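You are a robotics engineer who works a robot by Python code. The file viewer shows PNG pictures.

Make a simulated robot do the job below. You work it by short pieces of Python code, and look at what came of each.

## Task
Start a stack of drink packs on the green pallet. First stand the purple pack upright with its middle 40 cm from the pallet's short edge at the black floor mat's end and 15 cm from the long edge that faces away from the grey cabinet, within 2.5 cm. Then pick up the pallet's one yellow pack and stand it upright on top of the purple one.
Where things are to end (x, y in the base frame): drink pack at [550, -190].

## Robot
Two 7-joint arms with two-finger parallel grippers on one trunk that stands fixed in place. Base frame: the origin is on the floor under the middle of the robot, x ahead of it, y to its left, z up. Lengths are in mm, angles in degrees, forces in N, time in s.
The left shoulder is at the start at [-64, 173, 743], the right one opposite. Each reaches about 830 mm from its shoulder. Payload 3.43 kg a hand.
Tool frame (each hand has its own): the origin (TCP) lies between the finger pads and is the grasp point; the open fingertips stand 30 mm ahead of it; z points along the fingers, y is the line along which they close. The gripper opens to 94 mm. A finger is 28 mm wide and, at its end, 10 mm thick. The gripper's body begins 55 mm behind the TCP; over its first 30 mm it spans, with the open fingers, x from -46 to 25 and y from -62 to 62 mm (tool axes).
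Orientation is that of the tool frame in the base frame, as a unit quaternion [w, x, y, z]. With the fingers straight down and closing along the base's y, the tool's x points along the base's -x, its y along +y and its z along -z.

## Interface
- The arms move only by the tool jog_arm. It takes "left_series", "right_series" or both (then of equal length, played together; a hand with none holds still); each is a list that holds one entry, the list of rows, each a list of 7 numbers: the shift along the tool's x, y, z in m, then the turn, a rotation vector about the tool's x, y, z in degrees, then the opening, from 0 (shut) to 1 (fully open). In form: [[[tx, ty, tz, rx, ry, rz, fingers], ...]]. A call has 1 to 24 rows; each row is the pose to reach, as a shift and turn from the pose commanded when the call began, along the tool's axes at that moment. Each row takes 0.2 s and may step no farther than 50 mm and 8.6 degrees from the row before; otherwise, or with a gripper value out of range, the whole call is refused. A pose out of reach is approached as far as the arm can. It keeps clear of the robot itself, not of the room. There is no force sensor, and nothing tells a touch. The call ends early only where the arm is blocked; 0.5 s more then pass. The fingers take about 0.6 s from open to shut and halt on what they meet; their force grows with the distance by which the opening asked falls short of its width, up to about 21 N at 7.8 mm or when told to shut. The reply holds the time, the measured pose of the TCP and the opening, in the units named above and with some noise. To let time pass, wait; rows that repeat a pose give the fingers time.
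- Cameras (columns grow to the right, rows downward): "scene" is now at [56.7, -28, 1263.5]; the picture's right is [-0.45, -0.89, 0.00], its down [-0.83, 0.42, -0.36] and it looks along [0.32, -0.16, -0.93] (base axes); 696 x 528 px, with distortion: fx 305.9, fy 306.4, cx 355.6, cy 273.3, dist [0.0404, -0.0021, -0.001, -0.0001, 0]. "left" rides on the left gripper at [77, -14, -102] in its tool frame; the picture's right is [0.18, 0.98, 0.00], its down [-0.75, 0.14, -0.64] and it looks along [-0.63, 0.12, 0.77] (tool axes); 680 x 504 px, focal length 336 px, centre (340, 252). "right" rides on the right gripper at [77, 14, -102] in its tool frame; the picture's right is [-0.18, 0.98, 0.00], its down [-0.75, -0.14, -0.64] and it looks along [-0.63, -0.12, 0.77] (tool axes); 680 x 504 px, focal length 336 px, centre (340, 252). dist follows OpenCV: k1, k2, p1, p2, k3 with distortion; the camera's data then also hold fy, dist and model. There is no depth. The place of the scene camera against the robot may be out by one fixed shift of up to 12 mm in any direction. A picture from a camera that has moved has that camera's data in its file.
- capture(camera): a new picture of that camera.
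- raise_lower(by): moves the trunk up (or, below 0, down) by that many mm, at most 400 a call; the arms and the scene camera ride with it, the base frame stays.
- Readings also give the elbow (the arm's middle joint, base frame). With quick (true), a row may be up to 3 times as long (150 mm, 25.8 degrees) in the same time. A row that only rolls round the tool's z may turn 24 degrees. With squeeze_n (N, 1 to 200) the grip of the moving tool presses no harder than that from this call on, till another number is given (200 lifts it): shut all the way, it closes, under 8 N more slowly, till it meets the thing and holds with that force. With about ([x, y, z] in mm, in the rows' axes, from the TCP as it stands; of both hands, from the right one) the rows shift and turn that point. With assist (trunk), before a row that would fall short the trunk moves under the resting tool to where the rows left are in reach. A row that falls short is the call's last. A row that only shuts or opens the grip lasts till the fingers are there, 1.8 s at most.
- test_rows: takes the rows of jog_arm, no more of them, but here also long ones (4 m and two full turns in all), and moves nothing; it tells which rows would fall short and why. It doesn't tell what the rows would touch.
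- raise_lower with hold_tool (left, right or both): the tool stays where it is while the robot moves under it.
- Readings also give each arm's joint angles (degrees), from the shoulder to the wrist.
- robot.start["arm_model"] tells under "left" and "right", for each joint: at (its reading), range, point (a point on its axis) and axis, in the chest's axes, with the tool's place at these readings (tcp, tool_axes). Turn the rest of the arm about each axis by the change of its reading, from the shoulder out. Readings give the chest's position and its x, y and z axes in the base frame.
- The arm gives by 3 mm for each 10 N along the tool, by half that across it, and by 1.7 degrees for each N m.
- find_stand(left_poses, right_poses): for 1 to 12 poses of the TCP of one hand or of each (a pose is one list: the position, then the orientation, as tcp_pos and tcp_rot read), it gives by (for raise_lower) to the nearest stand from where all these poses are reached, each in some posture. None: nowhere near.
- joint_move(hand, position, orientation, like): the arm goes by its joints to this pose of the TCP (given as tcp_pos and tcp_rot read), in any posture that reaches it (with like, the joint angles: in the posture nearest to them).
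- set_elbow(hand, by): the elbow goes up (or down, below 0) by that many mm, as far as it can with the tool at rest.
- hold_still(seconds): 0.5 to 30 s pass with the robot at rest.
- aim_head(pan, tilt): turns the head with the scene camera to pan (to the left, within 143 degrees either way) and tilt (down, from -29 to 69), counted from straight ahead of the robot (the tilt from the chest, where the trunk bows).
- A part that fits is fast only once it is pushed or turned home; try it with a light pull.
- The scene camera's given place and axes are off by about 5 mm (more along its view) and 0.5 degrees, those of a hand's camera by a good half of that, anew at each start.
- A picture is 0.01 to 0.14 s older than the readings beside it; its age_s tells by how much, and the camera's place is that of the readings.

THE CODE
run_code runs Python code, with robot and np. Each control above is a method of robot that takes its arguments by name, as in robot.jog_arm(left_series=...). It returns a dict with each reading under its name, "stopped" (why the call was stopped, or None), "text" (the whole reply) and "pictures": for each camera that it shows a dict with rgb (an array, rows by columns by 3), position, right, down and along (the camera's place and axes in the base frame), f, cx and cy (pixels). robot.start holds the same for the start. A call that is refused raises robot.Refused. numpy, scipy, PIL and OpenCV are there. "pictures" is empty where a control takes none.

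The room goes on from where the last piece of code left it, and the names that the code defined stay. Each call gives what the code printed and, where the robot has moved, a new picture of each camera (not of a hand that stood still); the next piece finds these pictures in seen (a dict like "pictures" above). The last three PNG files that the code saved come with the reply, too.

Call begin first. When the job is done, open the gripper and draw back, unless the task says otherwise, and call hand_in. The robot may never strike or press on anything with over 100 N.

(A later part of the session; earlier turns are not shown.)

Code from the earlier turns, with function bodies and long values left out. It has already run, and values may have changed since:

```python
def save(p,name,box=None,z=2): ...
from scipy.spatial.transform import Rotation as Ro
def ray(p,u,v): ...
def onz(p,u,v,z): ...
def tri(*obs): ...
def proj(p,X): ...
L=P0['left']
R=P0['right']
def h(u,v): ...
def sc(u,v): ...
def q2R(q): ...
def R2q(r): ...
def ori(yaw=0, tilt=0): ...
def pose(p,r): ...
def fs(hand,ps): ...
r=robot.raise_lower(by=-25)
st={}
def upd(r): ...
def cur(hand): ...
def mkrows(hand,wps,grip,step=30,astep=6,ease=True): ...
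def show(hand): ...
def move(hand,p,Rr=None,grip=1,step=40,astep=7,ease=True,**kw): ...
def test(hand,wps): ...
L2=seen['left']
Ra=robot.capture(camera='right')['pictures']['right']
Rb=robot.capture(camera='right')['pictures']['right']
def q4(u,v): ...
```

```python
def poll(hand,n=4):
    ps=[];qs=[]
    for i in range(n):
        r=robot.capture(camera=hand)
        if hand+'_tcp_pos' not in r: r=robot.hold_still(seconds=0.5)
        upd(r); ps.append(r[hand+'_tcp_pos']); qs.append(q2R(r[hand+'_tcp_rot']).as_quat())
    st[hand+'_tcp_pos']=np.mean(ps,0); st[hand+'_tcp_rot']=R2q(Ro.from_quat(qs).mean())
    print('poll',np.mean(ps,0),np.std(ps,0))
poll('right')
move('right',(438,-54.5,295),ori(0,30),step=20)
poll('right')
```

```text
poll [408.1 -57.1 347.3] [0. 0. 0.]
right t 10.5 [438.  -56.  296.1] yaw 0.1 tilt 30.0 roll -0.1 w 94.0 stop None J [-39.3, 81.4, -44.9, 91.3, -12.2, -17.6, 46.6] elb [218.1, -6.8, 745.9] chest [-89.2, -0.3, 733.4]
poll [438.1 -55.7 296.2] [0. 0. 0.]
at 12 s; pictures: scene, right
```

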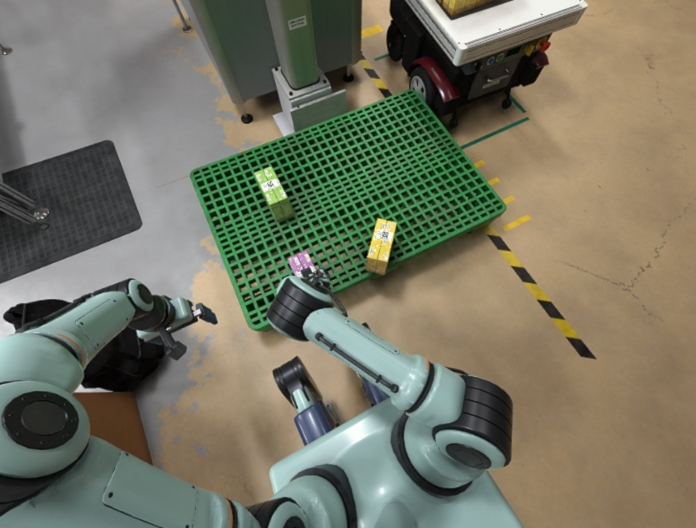

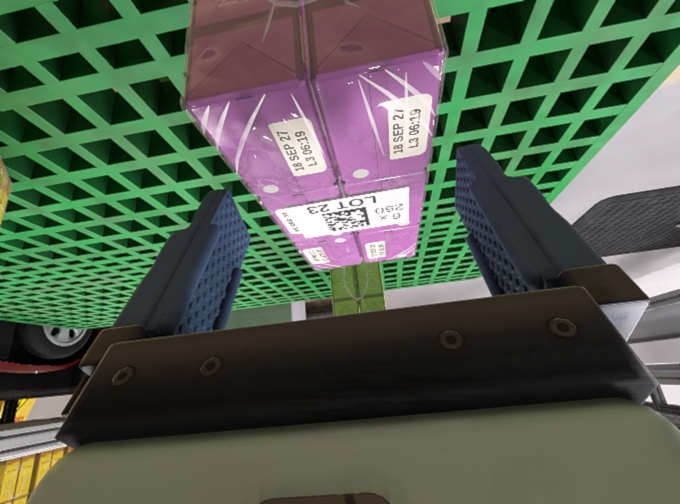

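```python
Rc=seen['right']
for n,b,c in [('A',(481,116),(181,104)),('B',(832,38),(447,47)),('C',(812,418),(415,256)),('D',(641,444),(313,270))]:
    print(n,tri((Rb,*h(*b)),(Rc,*c)),onz(Rc,*c,271.5))
move('right',(466,-54,247),ori(0,30),step=15)
```

```text
A (array([388.5, -89. , 269.4]), array([0.3, 0.3])) [386.3 -87.7 271.5]
B (array([388.4, -16.6, 269.2]), array([0.6, 0.6])) [385.8 -17.  271.5]
C (array([555. , -16.4, 268.6]), array([0.3, 0.3])) [546.1 -16.9 271.5]
D (array([554.1, -90.9, 268.8]), array([0., 0.])) [545.9 -89.1 271.5]
right t 14.1 [465.2 -54.3 246.9] yaw 0.1 tilt 30.0 roll -0.1 w 94.0 stop None J [-31.8, 88.6, -43.0, 75.5, -12.4, -12.2, 46.2] elb [224.1, -25.4, 687.3] chest [-89.2, -0.3, 733.4]
at 14 s; pictures: scene, right
```

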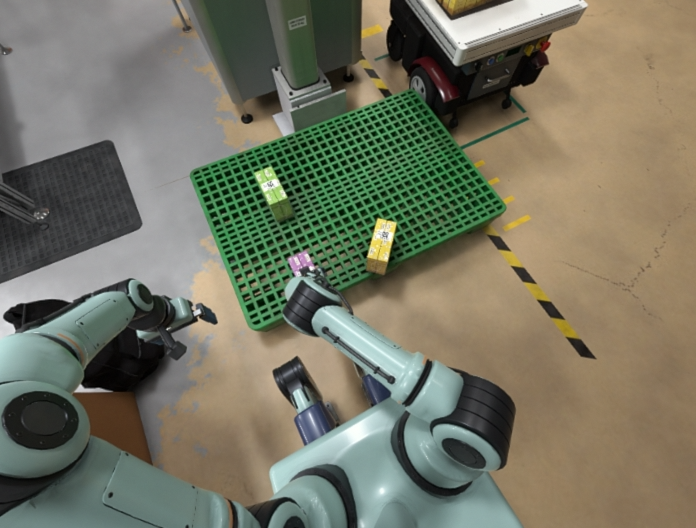

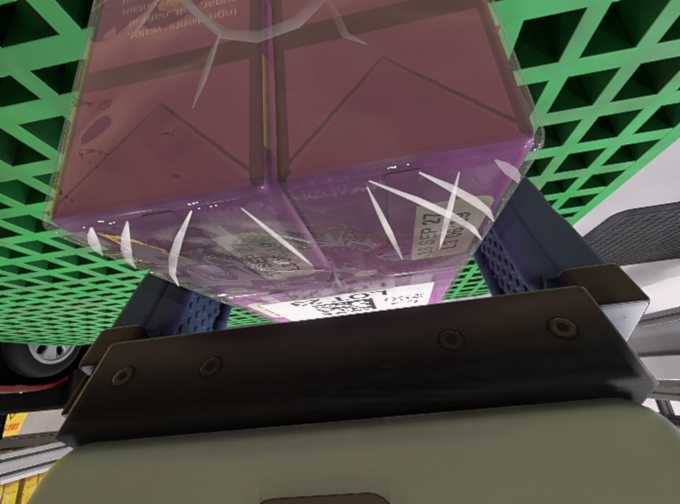

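```python
Rd=seen['right']
print(tri((Rb,*h(481,116)),(Rc,181,104),(Rd,45,222)),tri((Rb,*h(832,38)),(Rc,447,47),(Rd,540,138)))
test('right',[((467,-54,245),None),((467,-54,280),None),((549,-190,280),None),((549,-190,240),None)])
move('right',(467.5,-53.7,245),ori(0,30),step=10)
def grip(hand,g,n=1,**kw):
    r=upd(robot.jog_arm(**{hand+'_series':[[[0,0,0,0,0,0,g]]*n]},**kw)); show(hand); return r
grip('right',0,4)
```

```text
(array([387.8, -88.4, 270.6]), array([0.1, 0.6, 0.5])) (array([387.2, -17.3, 271. ]), array([0.2, 1. , 0.7]))
every row is in reach
right t 14.7 [468.6 -51.7 245.5] yaw 0.0 tilt 29.5 roll 0.1 w 94.0 stop None J [-30.7, 88.5, -42.0, 74.1, -13.2, -11.1, 46.1] elb [224.9, -29.3, 688.6] chest [-89.2, -0.3, 733.4]
right t 15.9 [468.  -54.1 243.8] yaw -0.1 tilt 29.8 roll 0.1 w 79.6 stop None J [-30.9, 88.6, -42.3, 74.2, -13.0, -11.3, 46.1] elb [230.7, -32.1, 689.1] chest [-89.2, -0.3, 733.4]
at 16 s; pictures: scene, right
```

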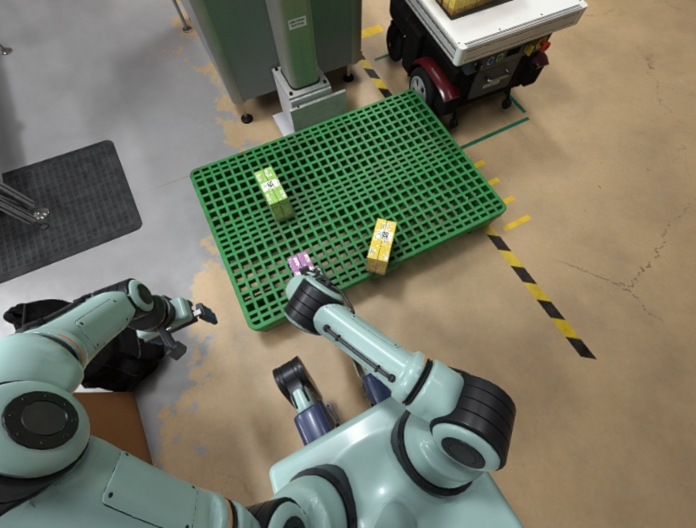

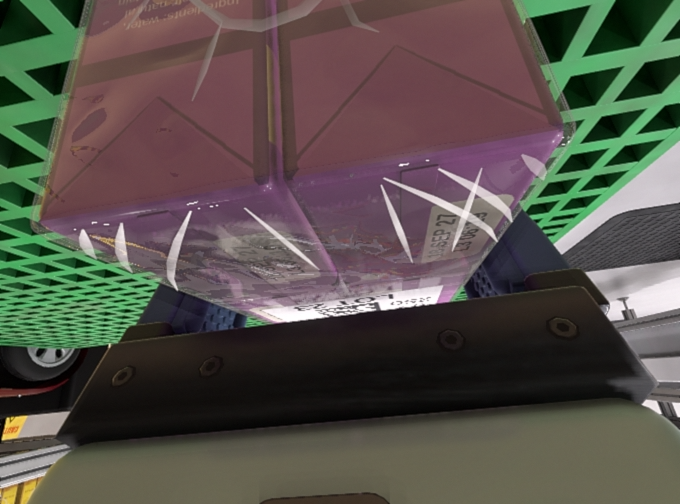

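```python
Re=seen['right']
r=upd(robot.hold_still(seconds=1)); show('right')
Lx=robot.capture(camera='left')['pictures']['left']
Sx=robot.capture(camera='scene')['pictures']['scene']
save(Lx,'a.png',(0,0,340,320),4)
save(Sx,'b.png',(260,220,400,340),8)
print(Re['position'],Rd['position'])
print(tri((Rb,*h(481,116)),(Rc,181,104),(Re,32,225)),tri((Rb,*h(832,38)),(Rc,447,47),(Re,574,130)))
```

```text
right t 16.9 [468.  -53.8 243.9] yaw -0.2 tilt 29.9 roll 0.1 w 79.6 stop None J [-31.0, 88.8, -42.5, 74.2, -12.7, -11.4, 46.2] elb [227.7, -30.0, 687.1] chest [-89.2, -0.3, 733.4]
[351.7 -39.7 294.6] [349.7 -39.2 296.7]
(array([388.5, -89. , 269.5]), array([0.2, 0.4, 0.1])) (array([386.1, -17.1, 271.6]), array([0.9, 0.3, 0.5]))
at 17 s; pictures: scene, a.png, b.png
```

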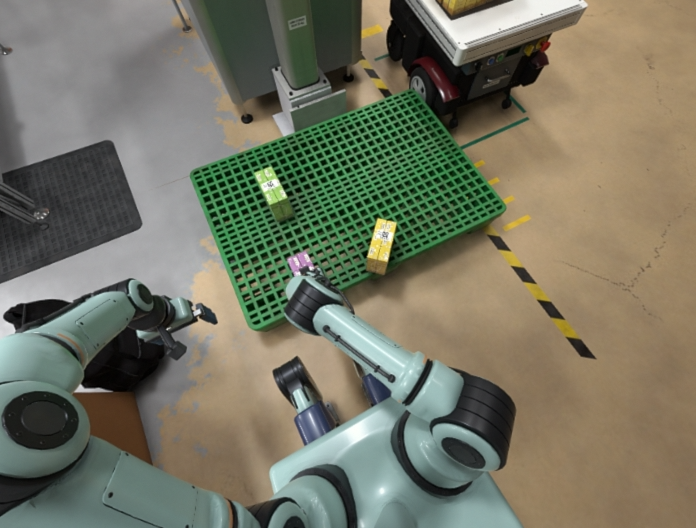

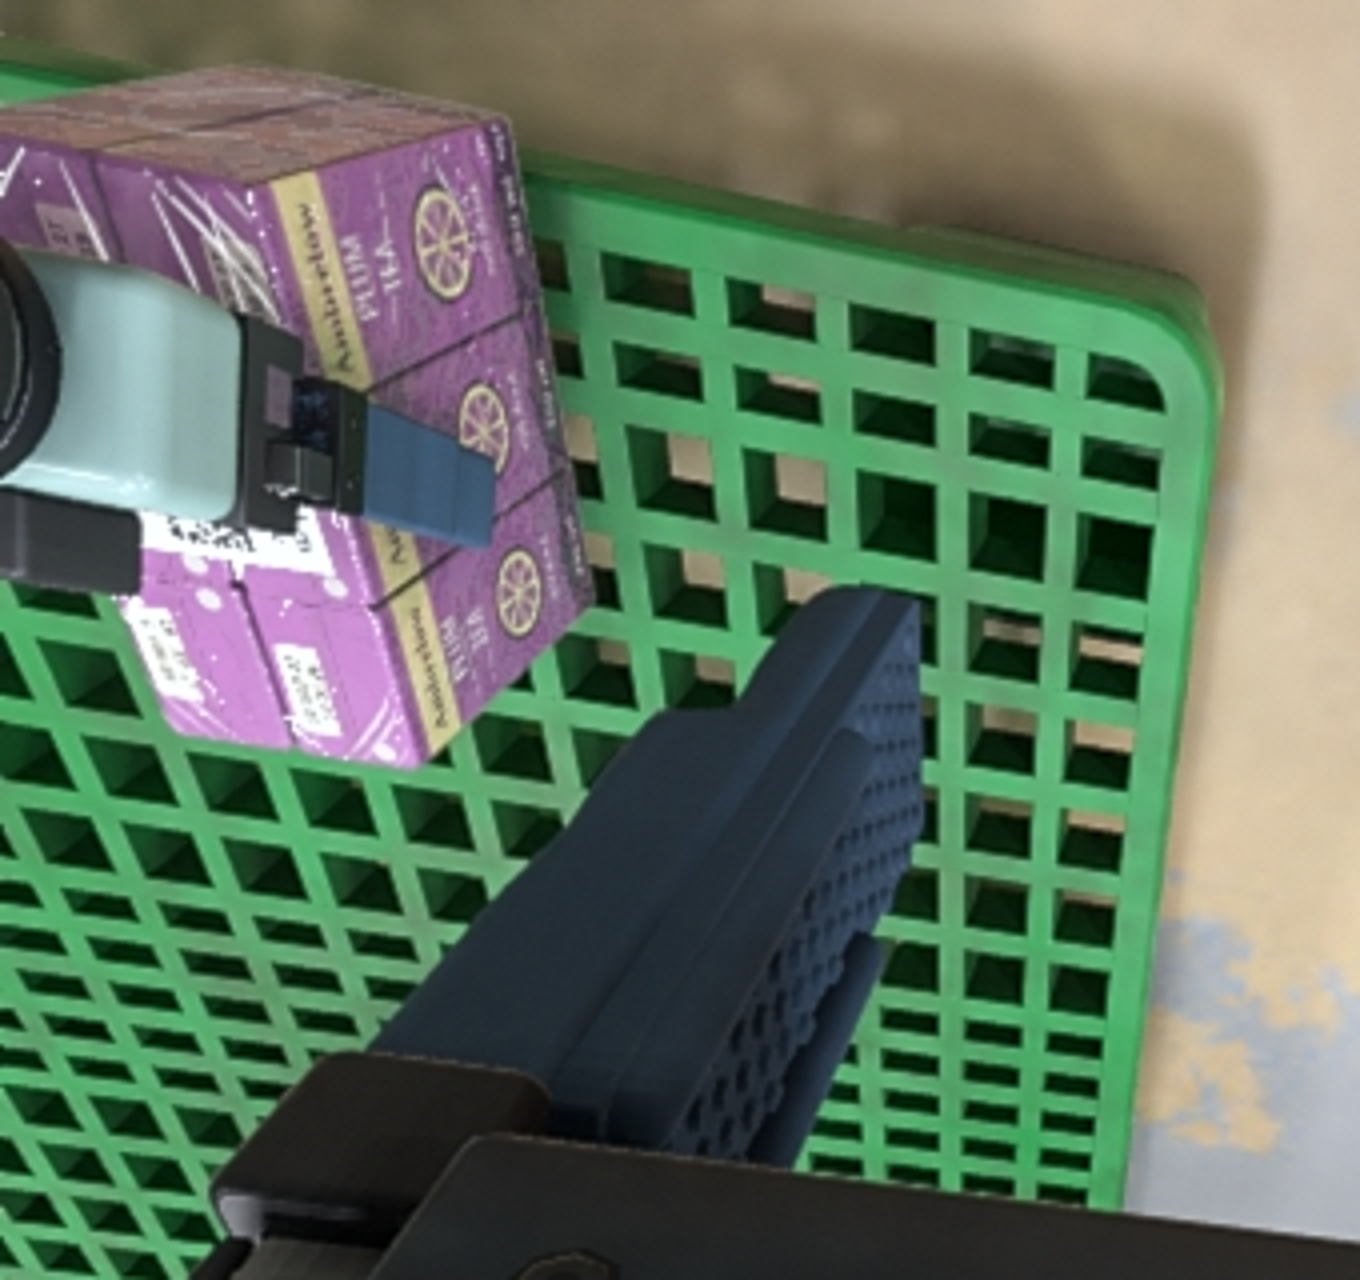

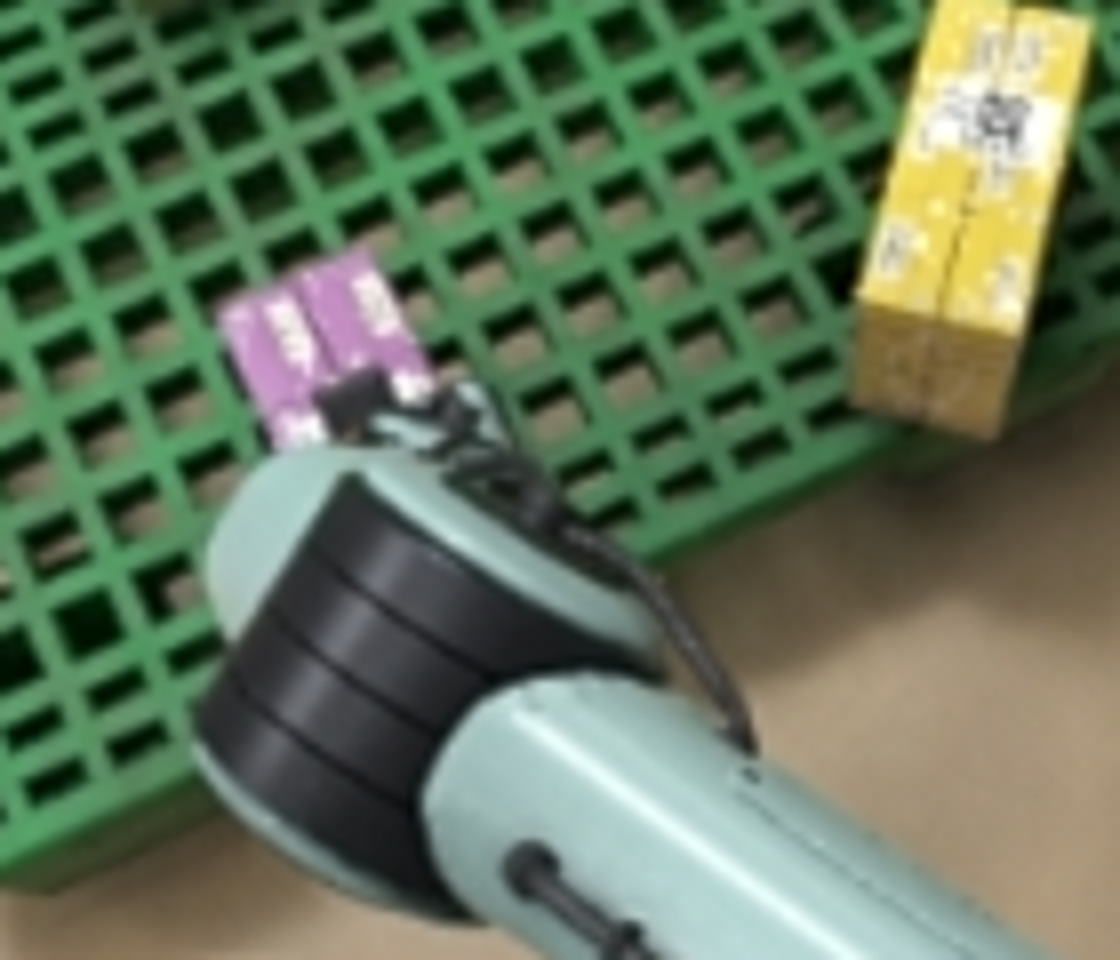

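```python
move('right',(468,-54,259),ori(0,30),grip=0,step=6)
upd(robot.hold_still(seconds=1)); show('right')
Ly=robot.capture(camera='left')['pictures']['left']
save(Ly,'a.png',(0,0,340,320),4)
```

```text
right t 18.3 [467.8 -52.6 260. ] yaw 0.1 tilt 29.8 roll 0.3 w 79.6 stop None J [-31.9, 86.0, -42.0, 77.4, -13.3, -12.0, 45.6] elb [231.9, -29.9, 704.2] chest [-90.4, 0.2, 734.6]
right t 19.3 [467.9 -52.4 260. ] yaw 0.1 tilt 29.8 roll 0.3 w 79.6 stop None J [-32.0, 86.1, -42.0, 77.4, -13.3, -12.0, 45.6] elb [231.9, -29.9, 704.2] chest [-90.4, 0.2, 734.6]
at 19 s; pictures: scene, right, a.png
```

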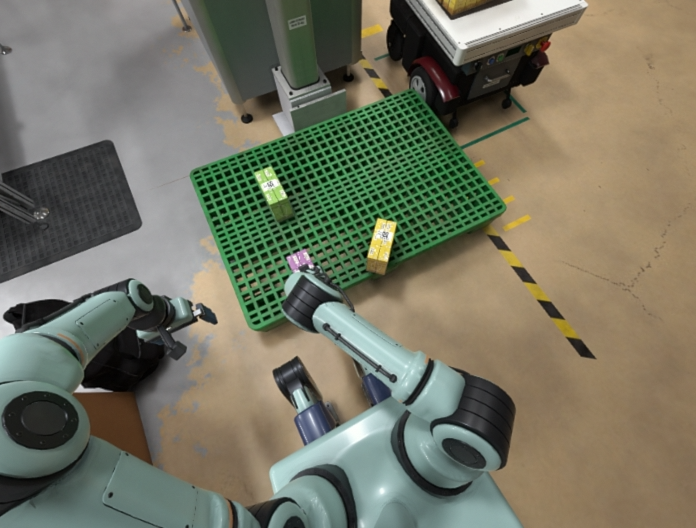

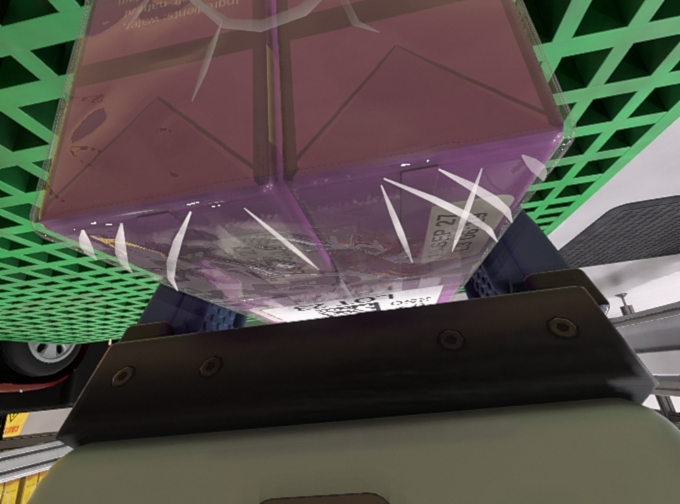

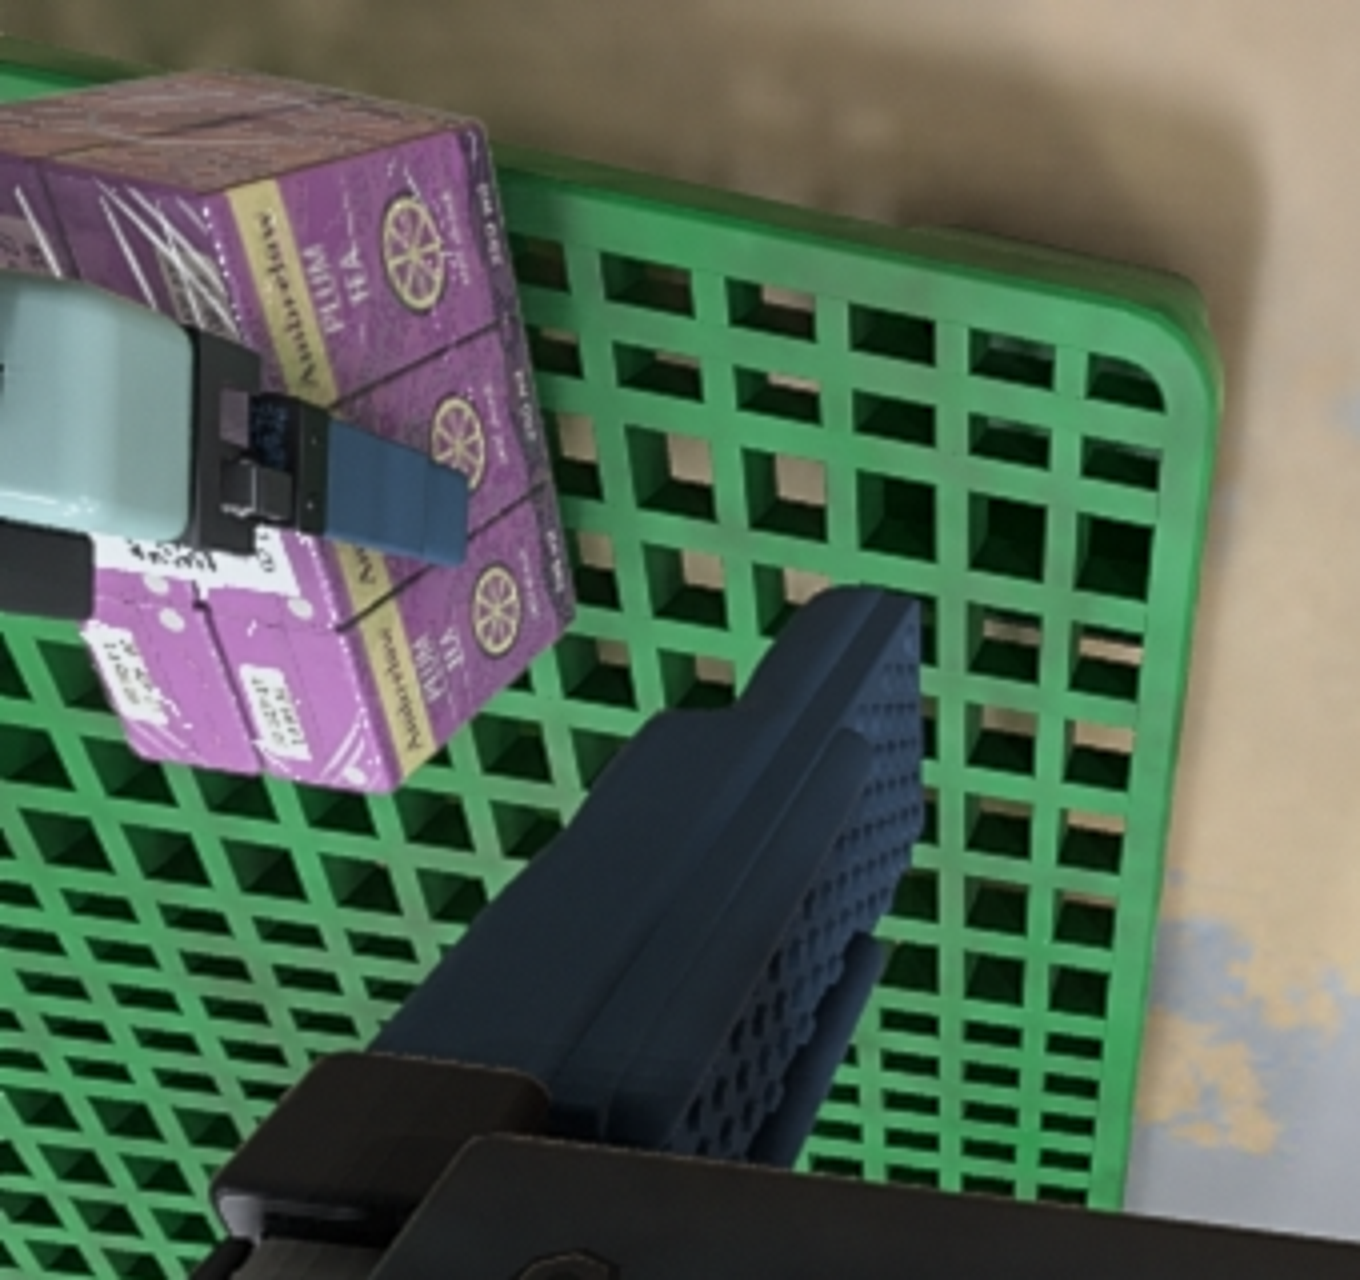

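```python
move('right',(470,-54,285),ori(0,30),grip=0,step=12)
move('right',(551,-191,280),ori(0,30),grip=0,step=18)
```

```text
right t 20.9 [469.2 -55.4 283.7] yaw -0.1 tilt 30.1 roll 0.1 w 79.6 stop None J [-33.9, 82.3, -42.2, 81.5, -13.7, -12.1, 44.8] elb [229.3, -29.6, 728.2] chest [-90.4, 0.2, 734.6]
right t 24.9 [ 552.3 -189.   282.3] yaw 0.0 tilt 30.0 roll 0.1 w 79.6 stop None J [-1.3, 75.2, -16.0, 58.5, -36.7, 2.2, 31.6] elb [263.7, -192.1, 694.0] chest [-90.3, 0.1, 734.7]
at 25 s; pictures: scene, right
```

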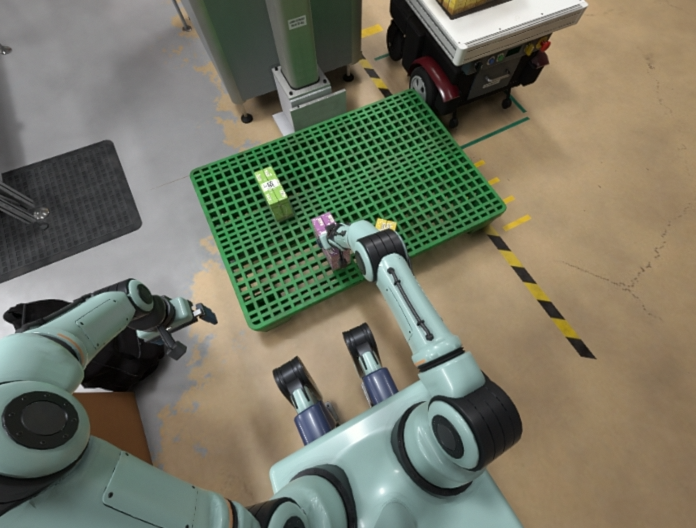

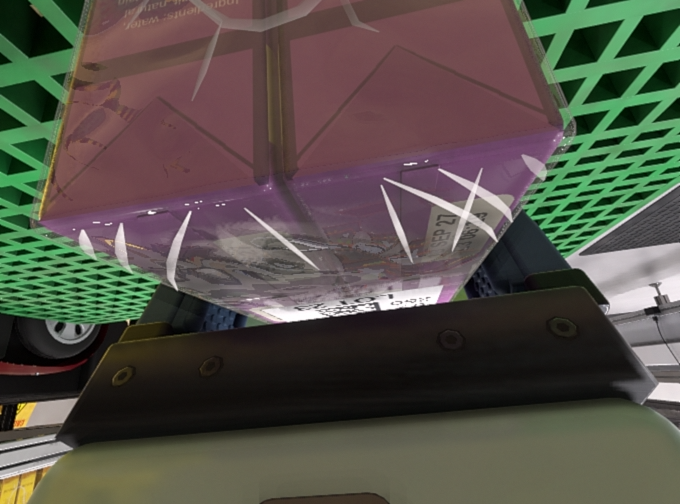

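```python
move('right',(551,-191,253),ori(0,30),grip=0,step=10)
upd(robot.hold_still(seconds=0.5)); show('right')
move('right',(551,-191,243),ori(0,30),grip=0,step=3)
upd(robot.hold_still(seconds=0.5)); show('right')
```

```text
right t 26.3 [ 549.8 -191.2  252.7] yaw -0.1 tilt 29.5 roll -0.3 w 79.6 stop None J [1.4, 80.6, -13.7, 51.3, -37.2, 4.3, 29.9] elb [255.5, -195.2, 660.6] chest [-90.3, 0.1, 734.7]
right t 26.8 [ 550.  -191.4  252.9] yaw -0.1 tilt 29.7 roll -0.3 w 79.6 stop None J [1.4, 80.6, -13.7, 51.3, -37.2, 4.3, 29.9] elb [255.5, -195.2, 660.6] chest [-90.3, 0.1, 734.7]
right t 28.1 [ 551.6 -191.3  244.3] yaw 0.3 tilt 30.0 roll -0.1 w 79.6 stop None J [2.8, 82.0, -11.7, 49.0, -38.0, 4.6, 28.4] elb [254.1, -202.3, 650.5] chest [-90.4, 0.1, 734.7]
right t 28.6 [ 551.4 -191.4  244.2] yaw 0.4 tilt 30.3 roll 0.0 w 79.6 stop None J [2.6, 82.0, -12.2, 49.3, -37.7, 4.1, 28.8] elb [253.9, -197.4, 651.6] chest [-90.6, 0.1, 734.6]
at 29 s; pictures: scene, right
```

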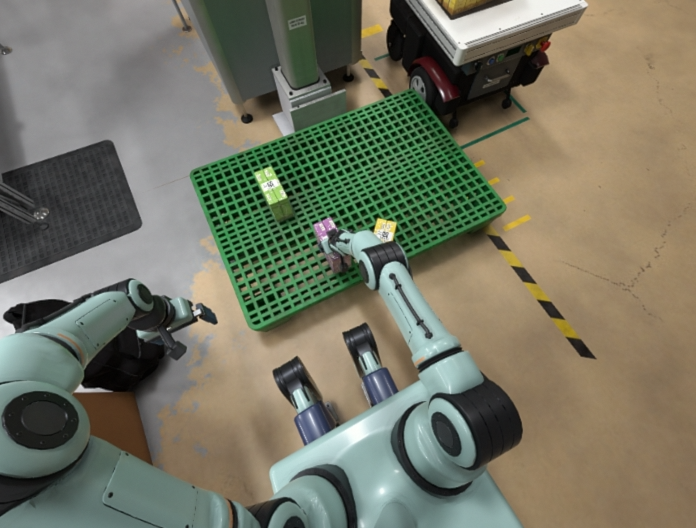

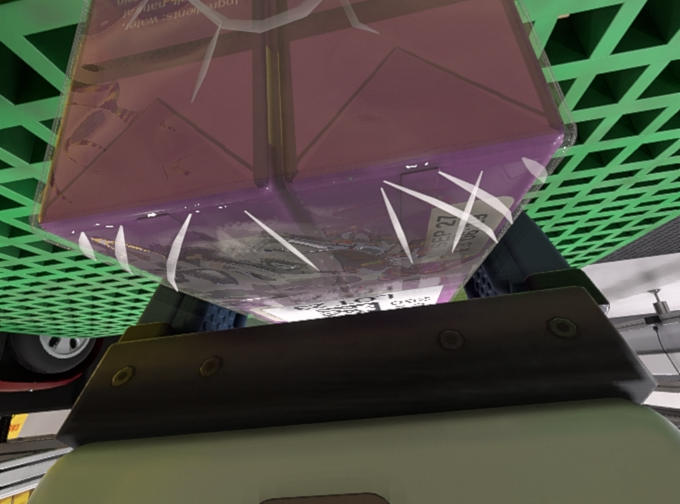

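```python
grip('right',1,3)
Rf=robot.capture(camera='right')['pictures']['right']
move('right',(522,-191,296),ori(0,30),step=15)
Rg=robot.capture(camera='right')['pictures']['right']
move('right',(490,-191,352),ori(0,30),step=25)
Rh=robot.capture(camera='right')['pictures']['right']
save(Rf,'a.png',None,1);save(Rg,'b.png');save(Rh,'c.png')
```

```text
right t 30.2 [ 552.4 -192.3  243.2] yaw 0.4 tilt 30.3 roll 0.0 w 93.9 stop None J [3.2, 82.6, -11.2, 48.0, -38.0, 4.8, 28.1] elb [254.0, -201.8, 645.4] chest [-90.0, -0.9, 733.3]
right t 32.1 [ 521.  -189.9  296.4] yaw -0.1 tilt 30.3 roll 0.0 w 93.9 stop None J [-8.4, 70.9, -26.2, 72.6, -31.0, -7.3, 33.7] elb [266.1, -171.8, 728.9] chest [-90.0, -0.9, 733.3]
right t 33.4 [ 490.1 -191.3  351.3] yaw -0.3 tilt 29.5 roll -0.2 w 93.9 stop None J [-16.6, 61.1, -32.8, 89.4, -31.5, -12.0, 36.2] elb [254.0, -156.0, 794.7] chest [-90.8, -0.9, 732.9]
at 33 s; pictures: scene, right, a.png, b.png, c.png
```

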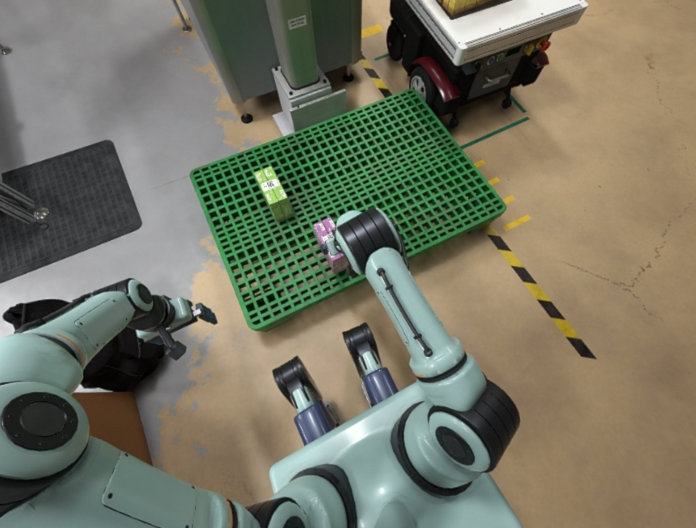

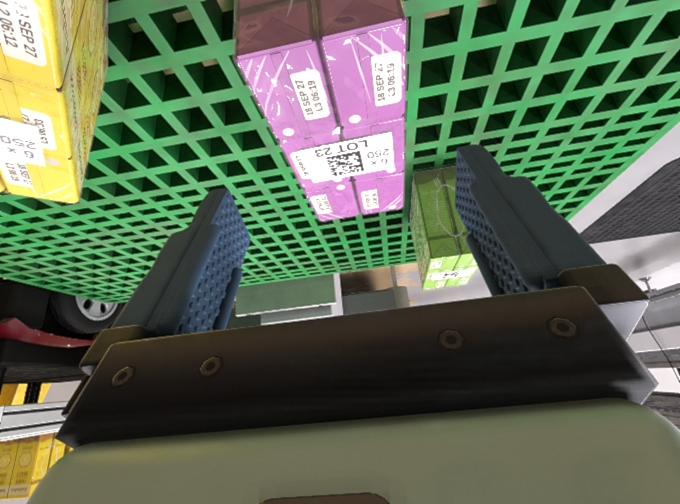

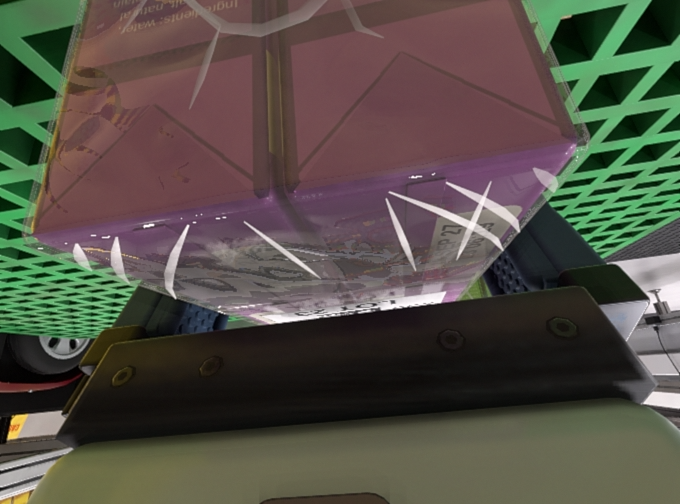

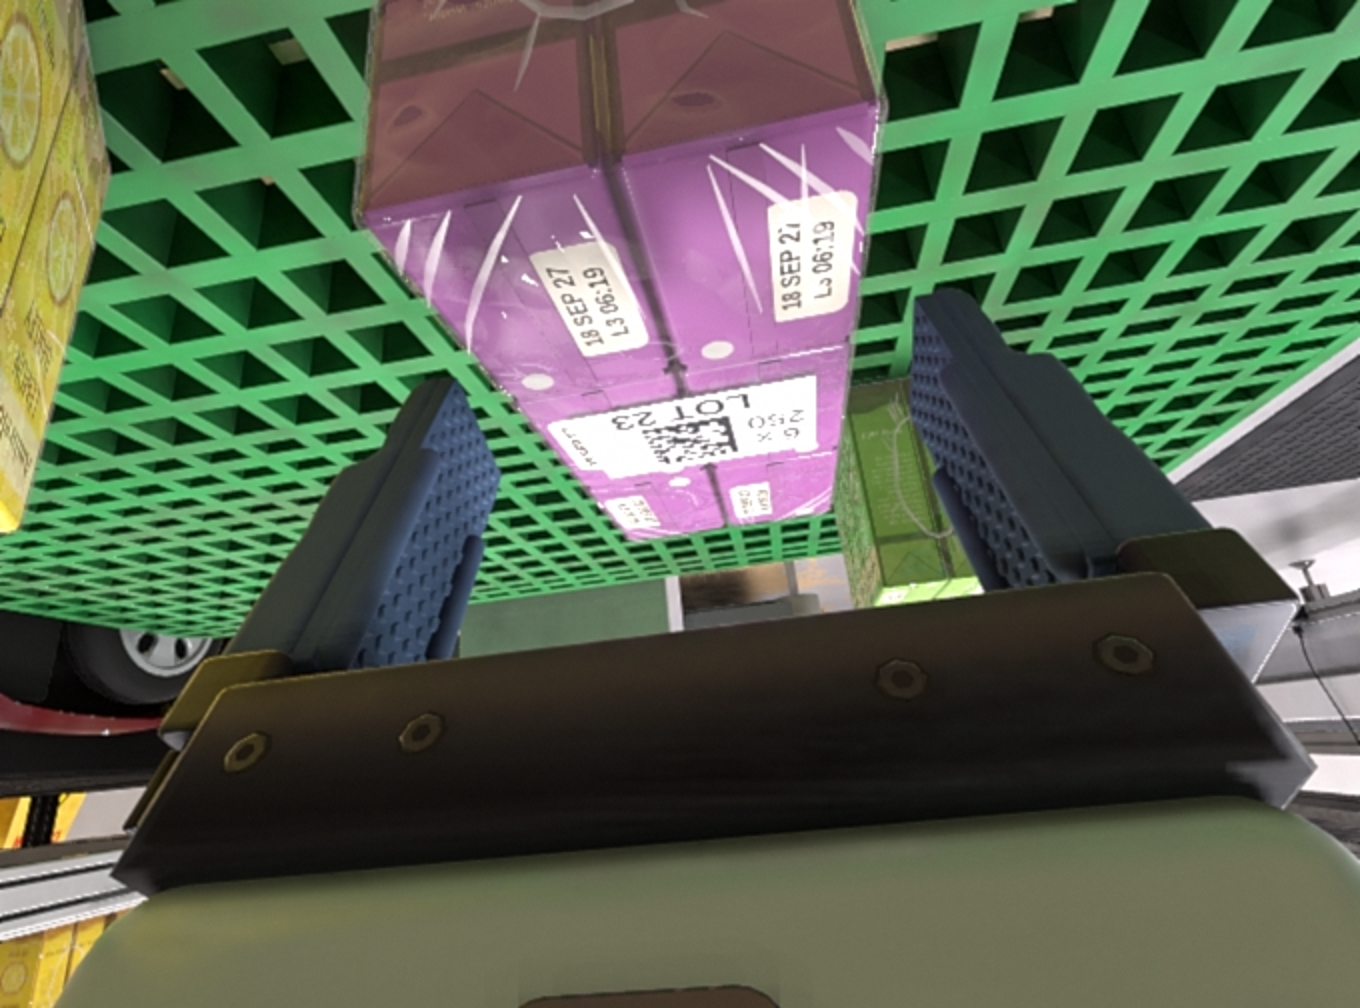

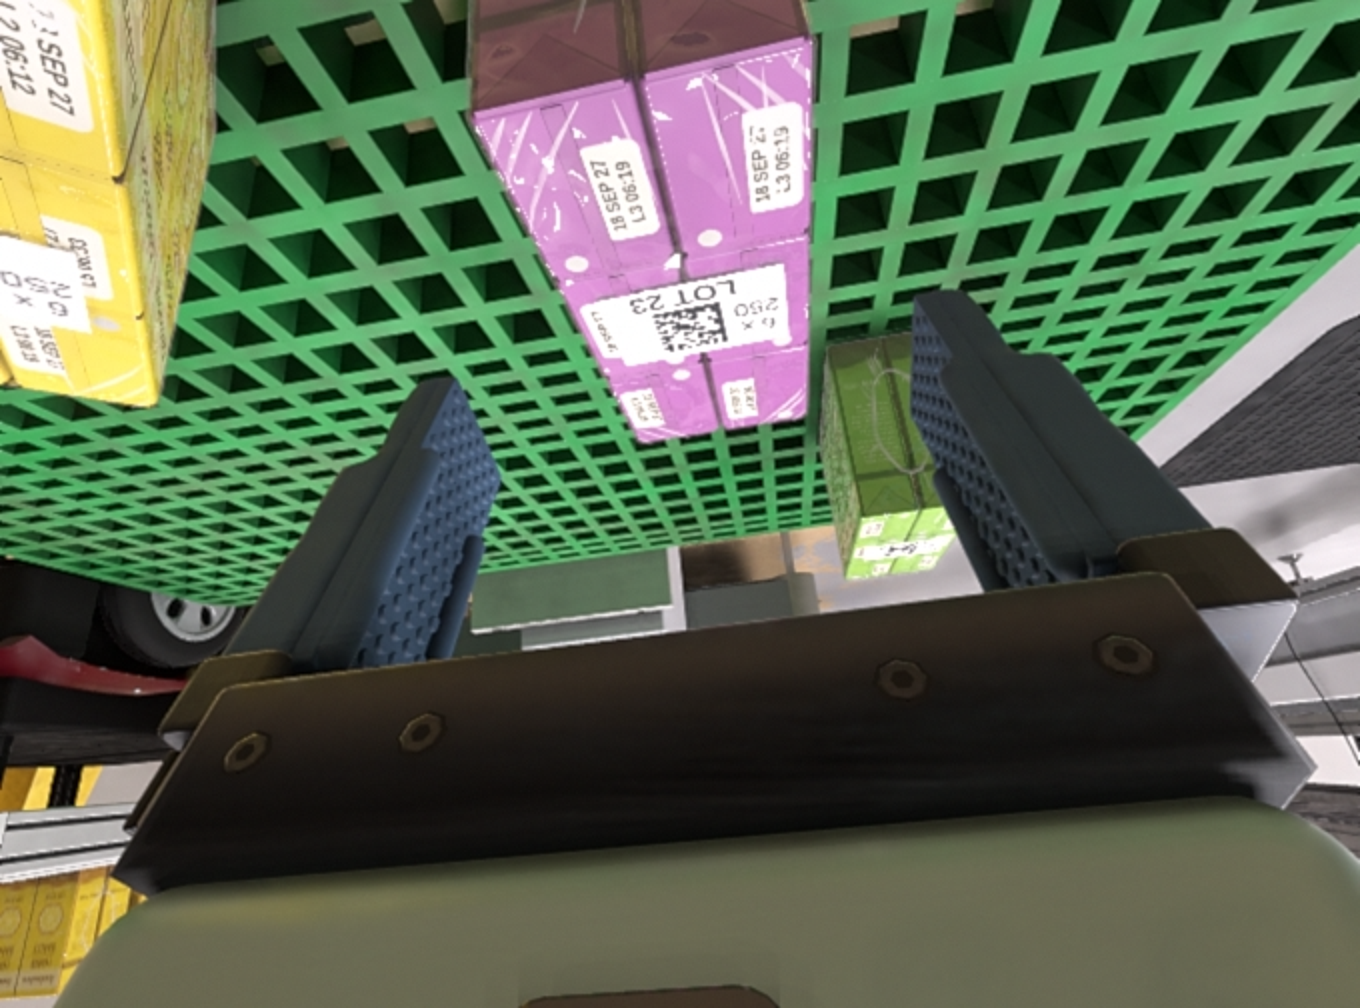

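```python
cs=[]
for n,g_,h_ in [('A',(354,218),(469,114)),('B',(886,98),(816,34)),('C',(832,513),(806,418)),('D',(626,541),(638,444))]:
    a=onz(Rg,*h(*g_),271);b=onz(Rh,*h(*h_),271);print(n,a,b,tri((Rg,*h(*g_)),(Rh,*h(*h_))));cs+= [a,b]
print('purple centre',np.mean(cs,0))
YAW=-41.6; u=np.array([np.cos(np.radians(YAW)),np.sin(np.radians(YAW)),0]); yc=np.array([466.5,-352,0])
up=np.array([0,0,1.])
test('right',[(yc-60*u+350*up,ori(YAW,30)),(yc-1*u+244*up,None),(yc+410*up,None),((551,-191,410),ori(0,30)),((551,-191,374),None)])
move('right',yc-60*u+350*up,ori(YAW,30),step=30,astep=5)
Ri=robot.capture(camera='right')['pictures']['right'];save(Ri,'a.png')
```

```text
A [ 469.9 -227.3  271. ] [ 469.3 -225.   271. ] (array([ 463.7, -222.3,  278.2]), array([0.3, 0.3]))
B [ 468.7 -155.2  271. ] [ 468.9 -153.2  271. ] (array([ 475.7, -152.1,  262.4]), array([0.7, 0.7]))
C [ 632.  -154.2  271. ] [ 632.5 -153.4  271. ] (array([ 633.7, -153.7,  270.4]), array([0.3, 0.3]))
D [ 631.2 -228.1  271. ] [ 632.3 -225.9  271. ] (array([ 630.8, -226.8,  271.4]), array([1.2, 1.2]))
purple centre [ 550.6 -190.3  271. ]
every row is in reach
right t 36.4 [ 423.7 -312.3  349.6] yaw -41.5 tilt 29.9 roll 0.3 w 93.9 stop None J [-20.1, 63.3, -47.2, 98.8, -2.5, -11.3, 49.1] elb [256.7, -143.3, 792.4] chest [-90.7, -0.9, 732.9]
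at 36 s; pictures: scene, right, a.png
```

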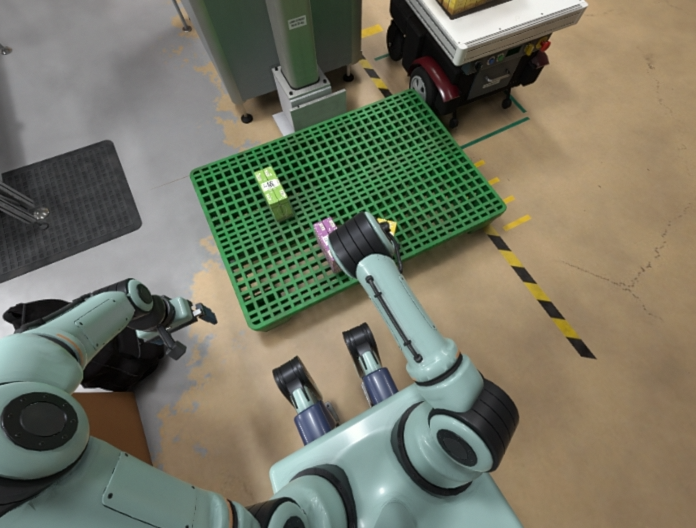

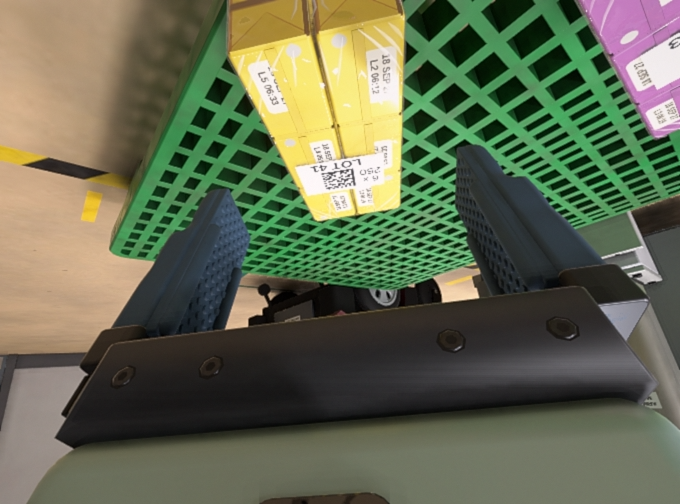

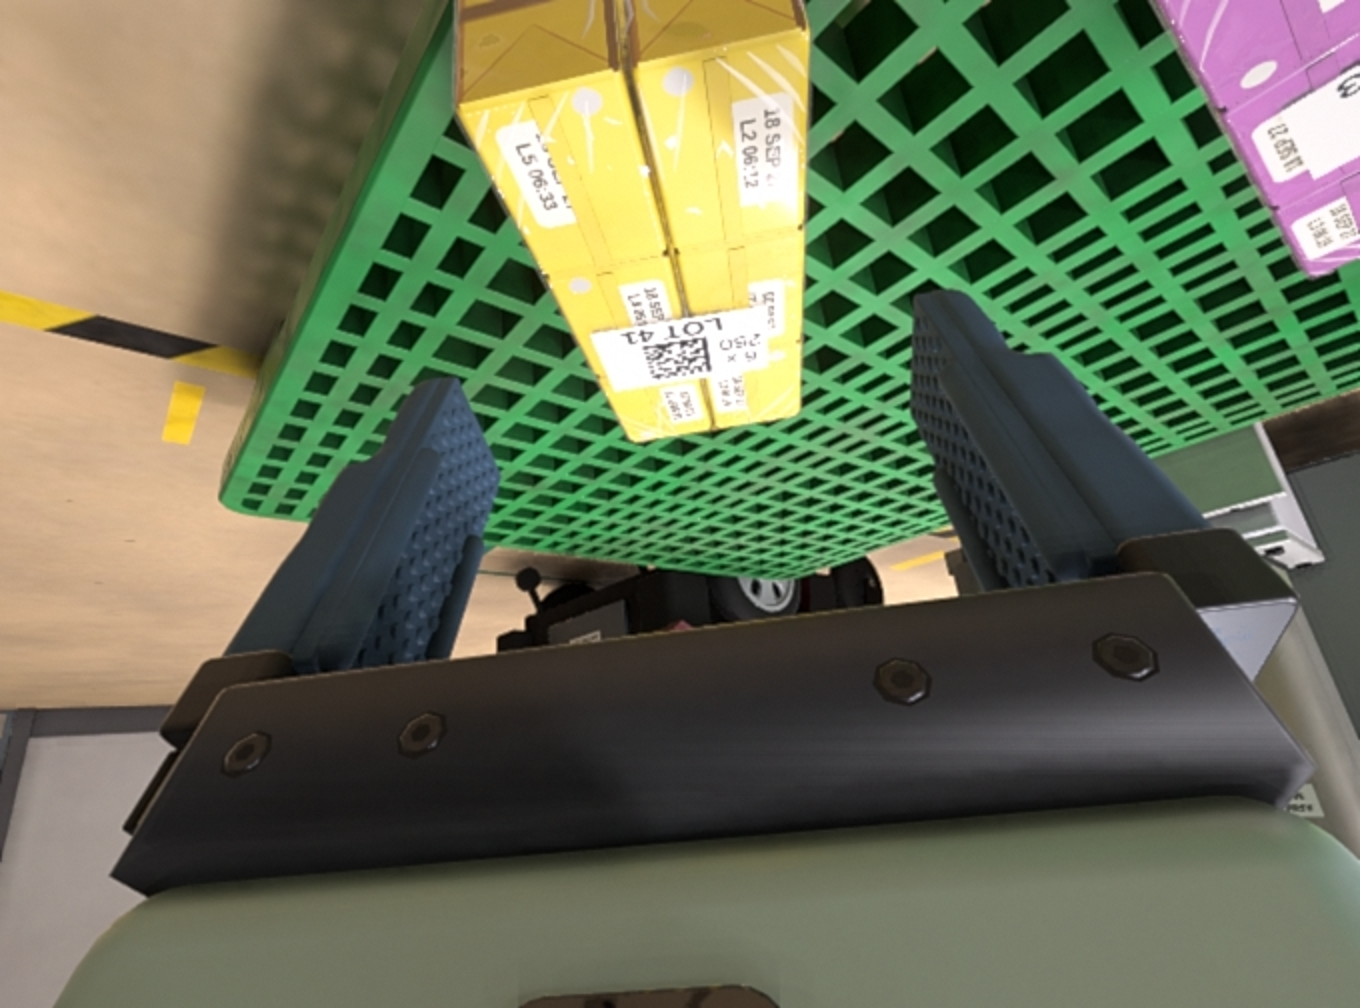

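```python
def rect(p,pts,z,f=h):
    c=np.array([onz(p,*f(*x),z) for x in pts]); m=c.mean(0); d=(c[2]+c[3]-c[0]-c[1])/2; w=(c[1]+c[2]-c[0]-c[3])/2
    print(c,'centre',m,'yaw %.1f len %.1f wid %.1f'%(np.degrees(np.arctan2(d[1],d[0])),np.linalg.norm(d),np.linalg.norm(w))); return m
m=rect(Ri,[(453,107),(810,26),(800,415),(630,443)],271)
rect(Rb,[(481,116),(832,38),(812,418),(641,444)],271)
print(tri((Ri,*h(453,107)),(Ra,*h(196,82))),tri((Ri,*h(810,26)),(Ra,*h(404,175))),tri((Ri,*h(800,415)),(Ra,*h(337,415))),tri((Ri,*h(630,443)),(Ra,*h(188,372))))
yc=np.array([m[0],m[1],0])
move('right',yc-30*u+296*up,ori(YAW,30),step=15)
upd(robot.hold_still(seconds=0.5)); show('right')
Rj=robot.capture(camera='right')['pictures']['right'];save(Rj,'a.png')
```

```text
[[ 381.5 -323.2  271. ]
 [ 429.2 -269.2  271. ]
 [ 550.1 -377.1  271. ]
 [ 502.5 -431.9  271. ]] centre [ 465.8 -350.4  271. ] yaw -41.8 len 162.3 wid 72.3
[[387.6 -88.4 271. ]
 [387.5 -17.4 271. ]
 [550.1 -17.2 271. ]
 [549.6 -90.2 271. ]] centre [468.7 -53.3 271. ] yaw -0.3 len 162.3 wid 72.0
(array([ 386. , -334.9,  255.9]), array([0.1, 0.1])) (array([ 429.9, -269.6,  270.1]), array([0., 0.])) (array([ 556.4, -382. ,  267.1]), array([0.3, 0.3])) (array([ 508.3, -439.6,  266.3]), array([0.1, 0.1]))
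right t 38.0 [ 443.2 -330.9  295.7] yaw -41.5 tilt 29.9 roll -0.3 w 93.9 stop None J [-12.5, 71.5, -44.6, 85.5, -1.9, -8.4, 49.2] elb [266.2, -160.3, 733.9] chest [-90.7, -0.9, 732.9]
right t 38.5 [ 443.4 -330.7  295.7] yaw -41.4 tilt 30.1 roll -0.3 w 93.9 stop None J [-12.5, 71.5, -44.6, 85.5, -1.8, -8.5, 49.2] elb [264.9, -159.2, 734.4] chest [-90.8, -0.9, 732.9]
at 39 s; pictures: scene, right, a.png
```

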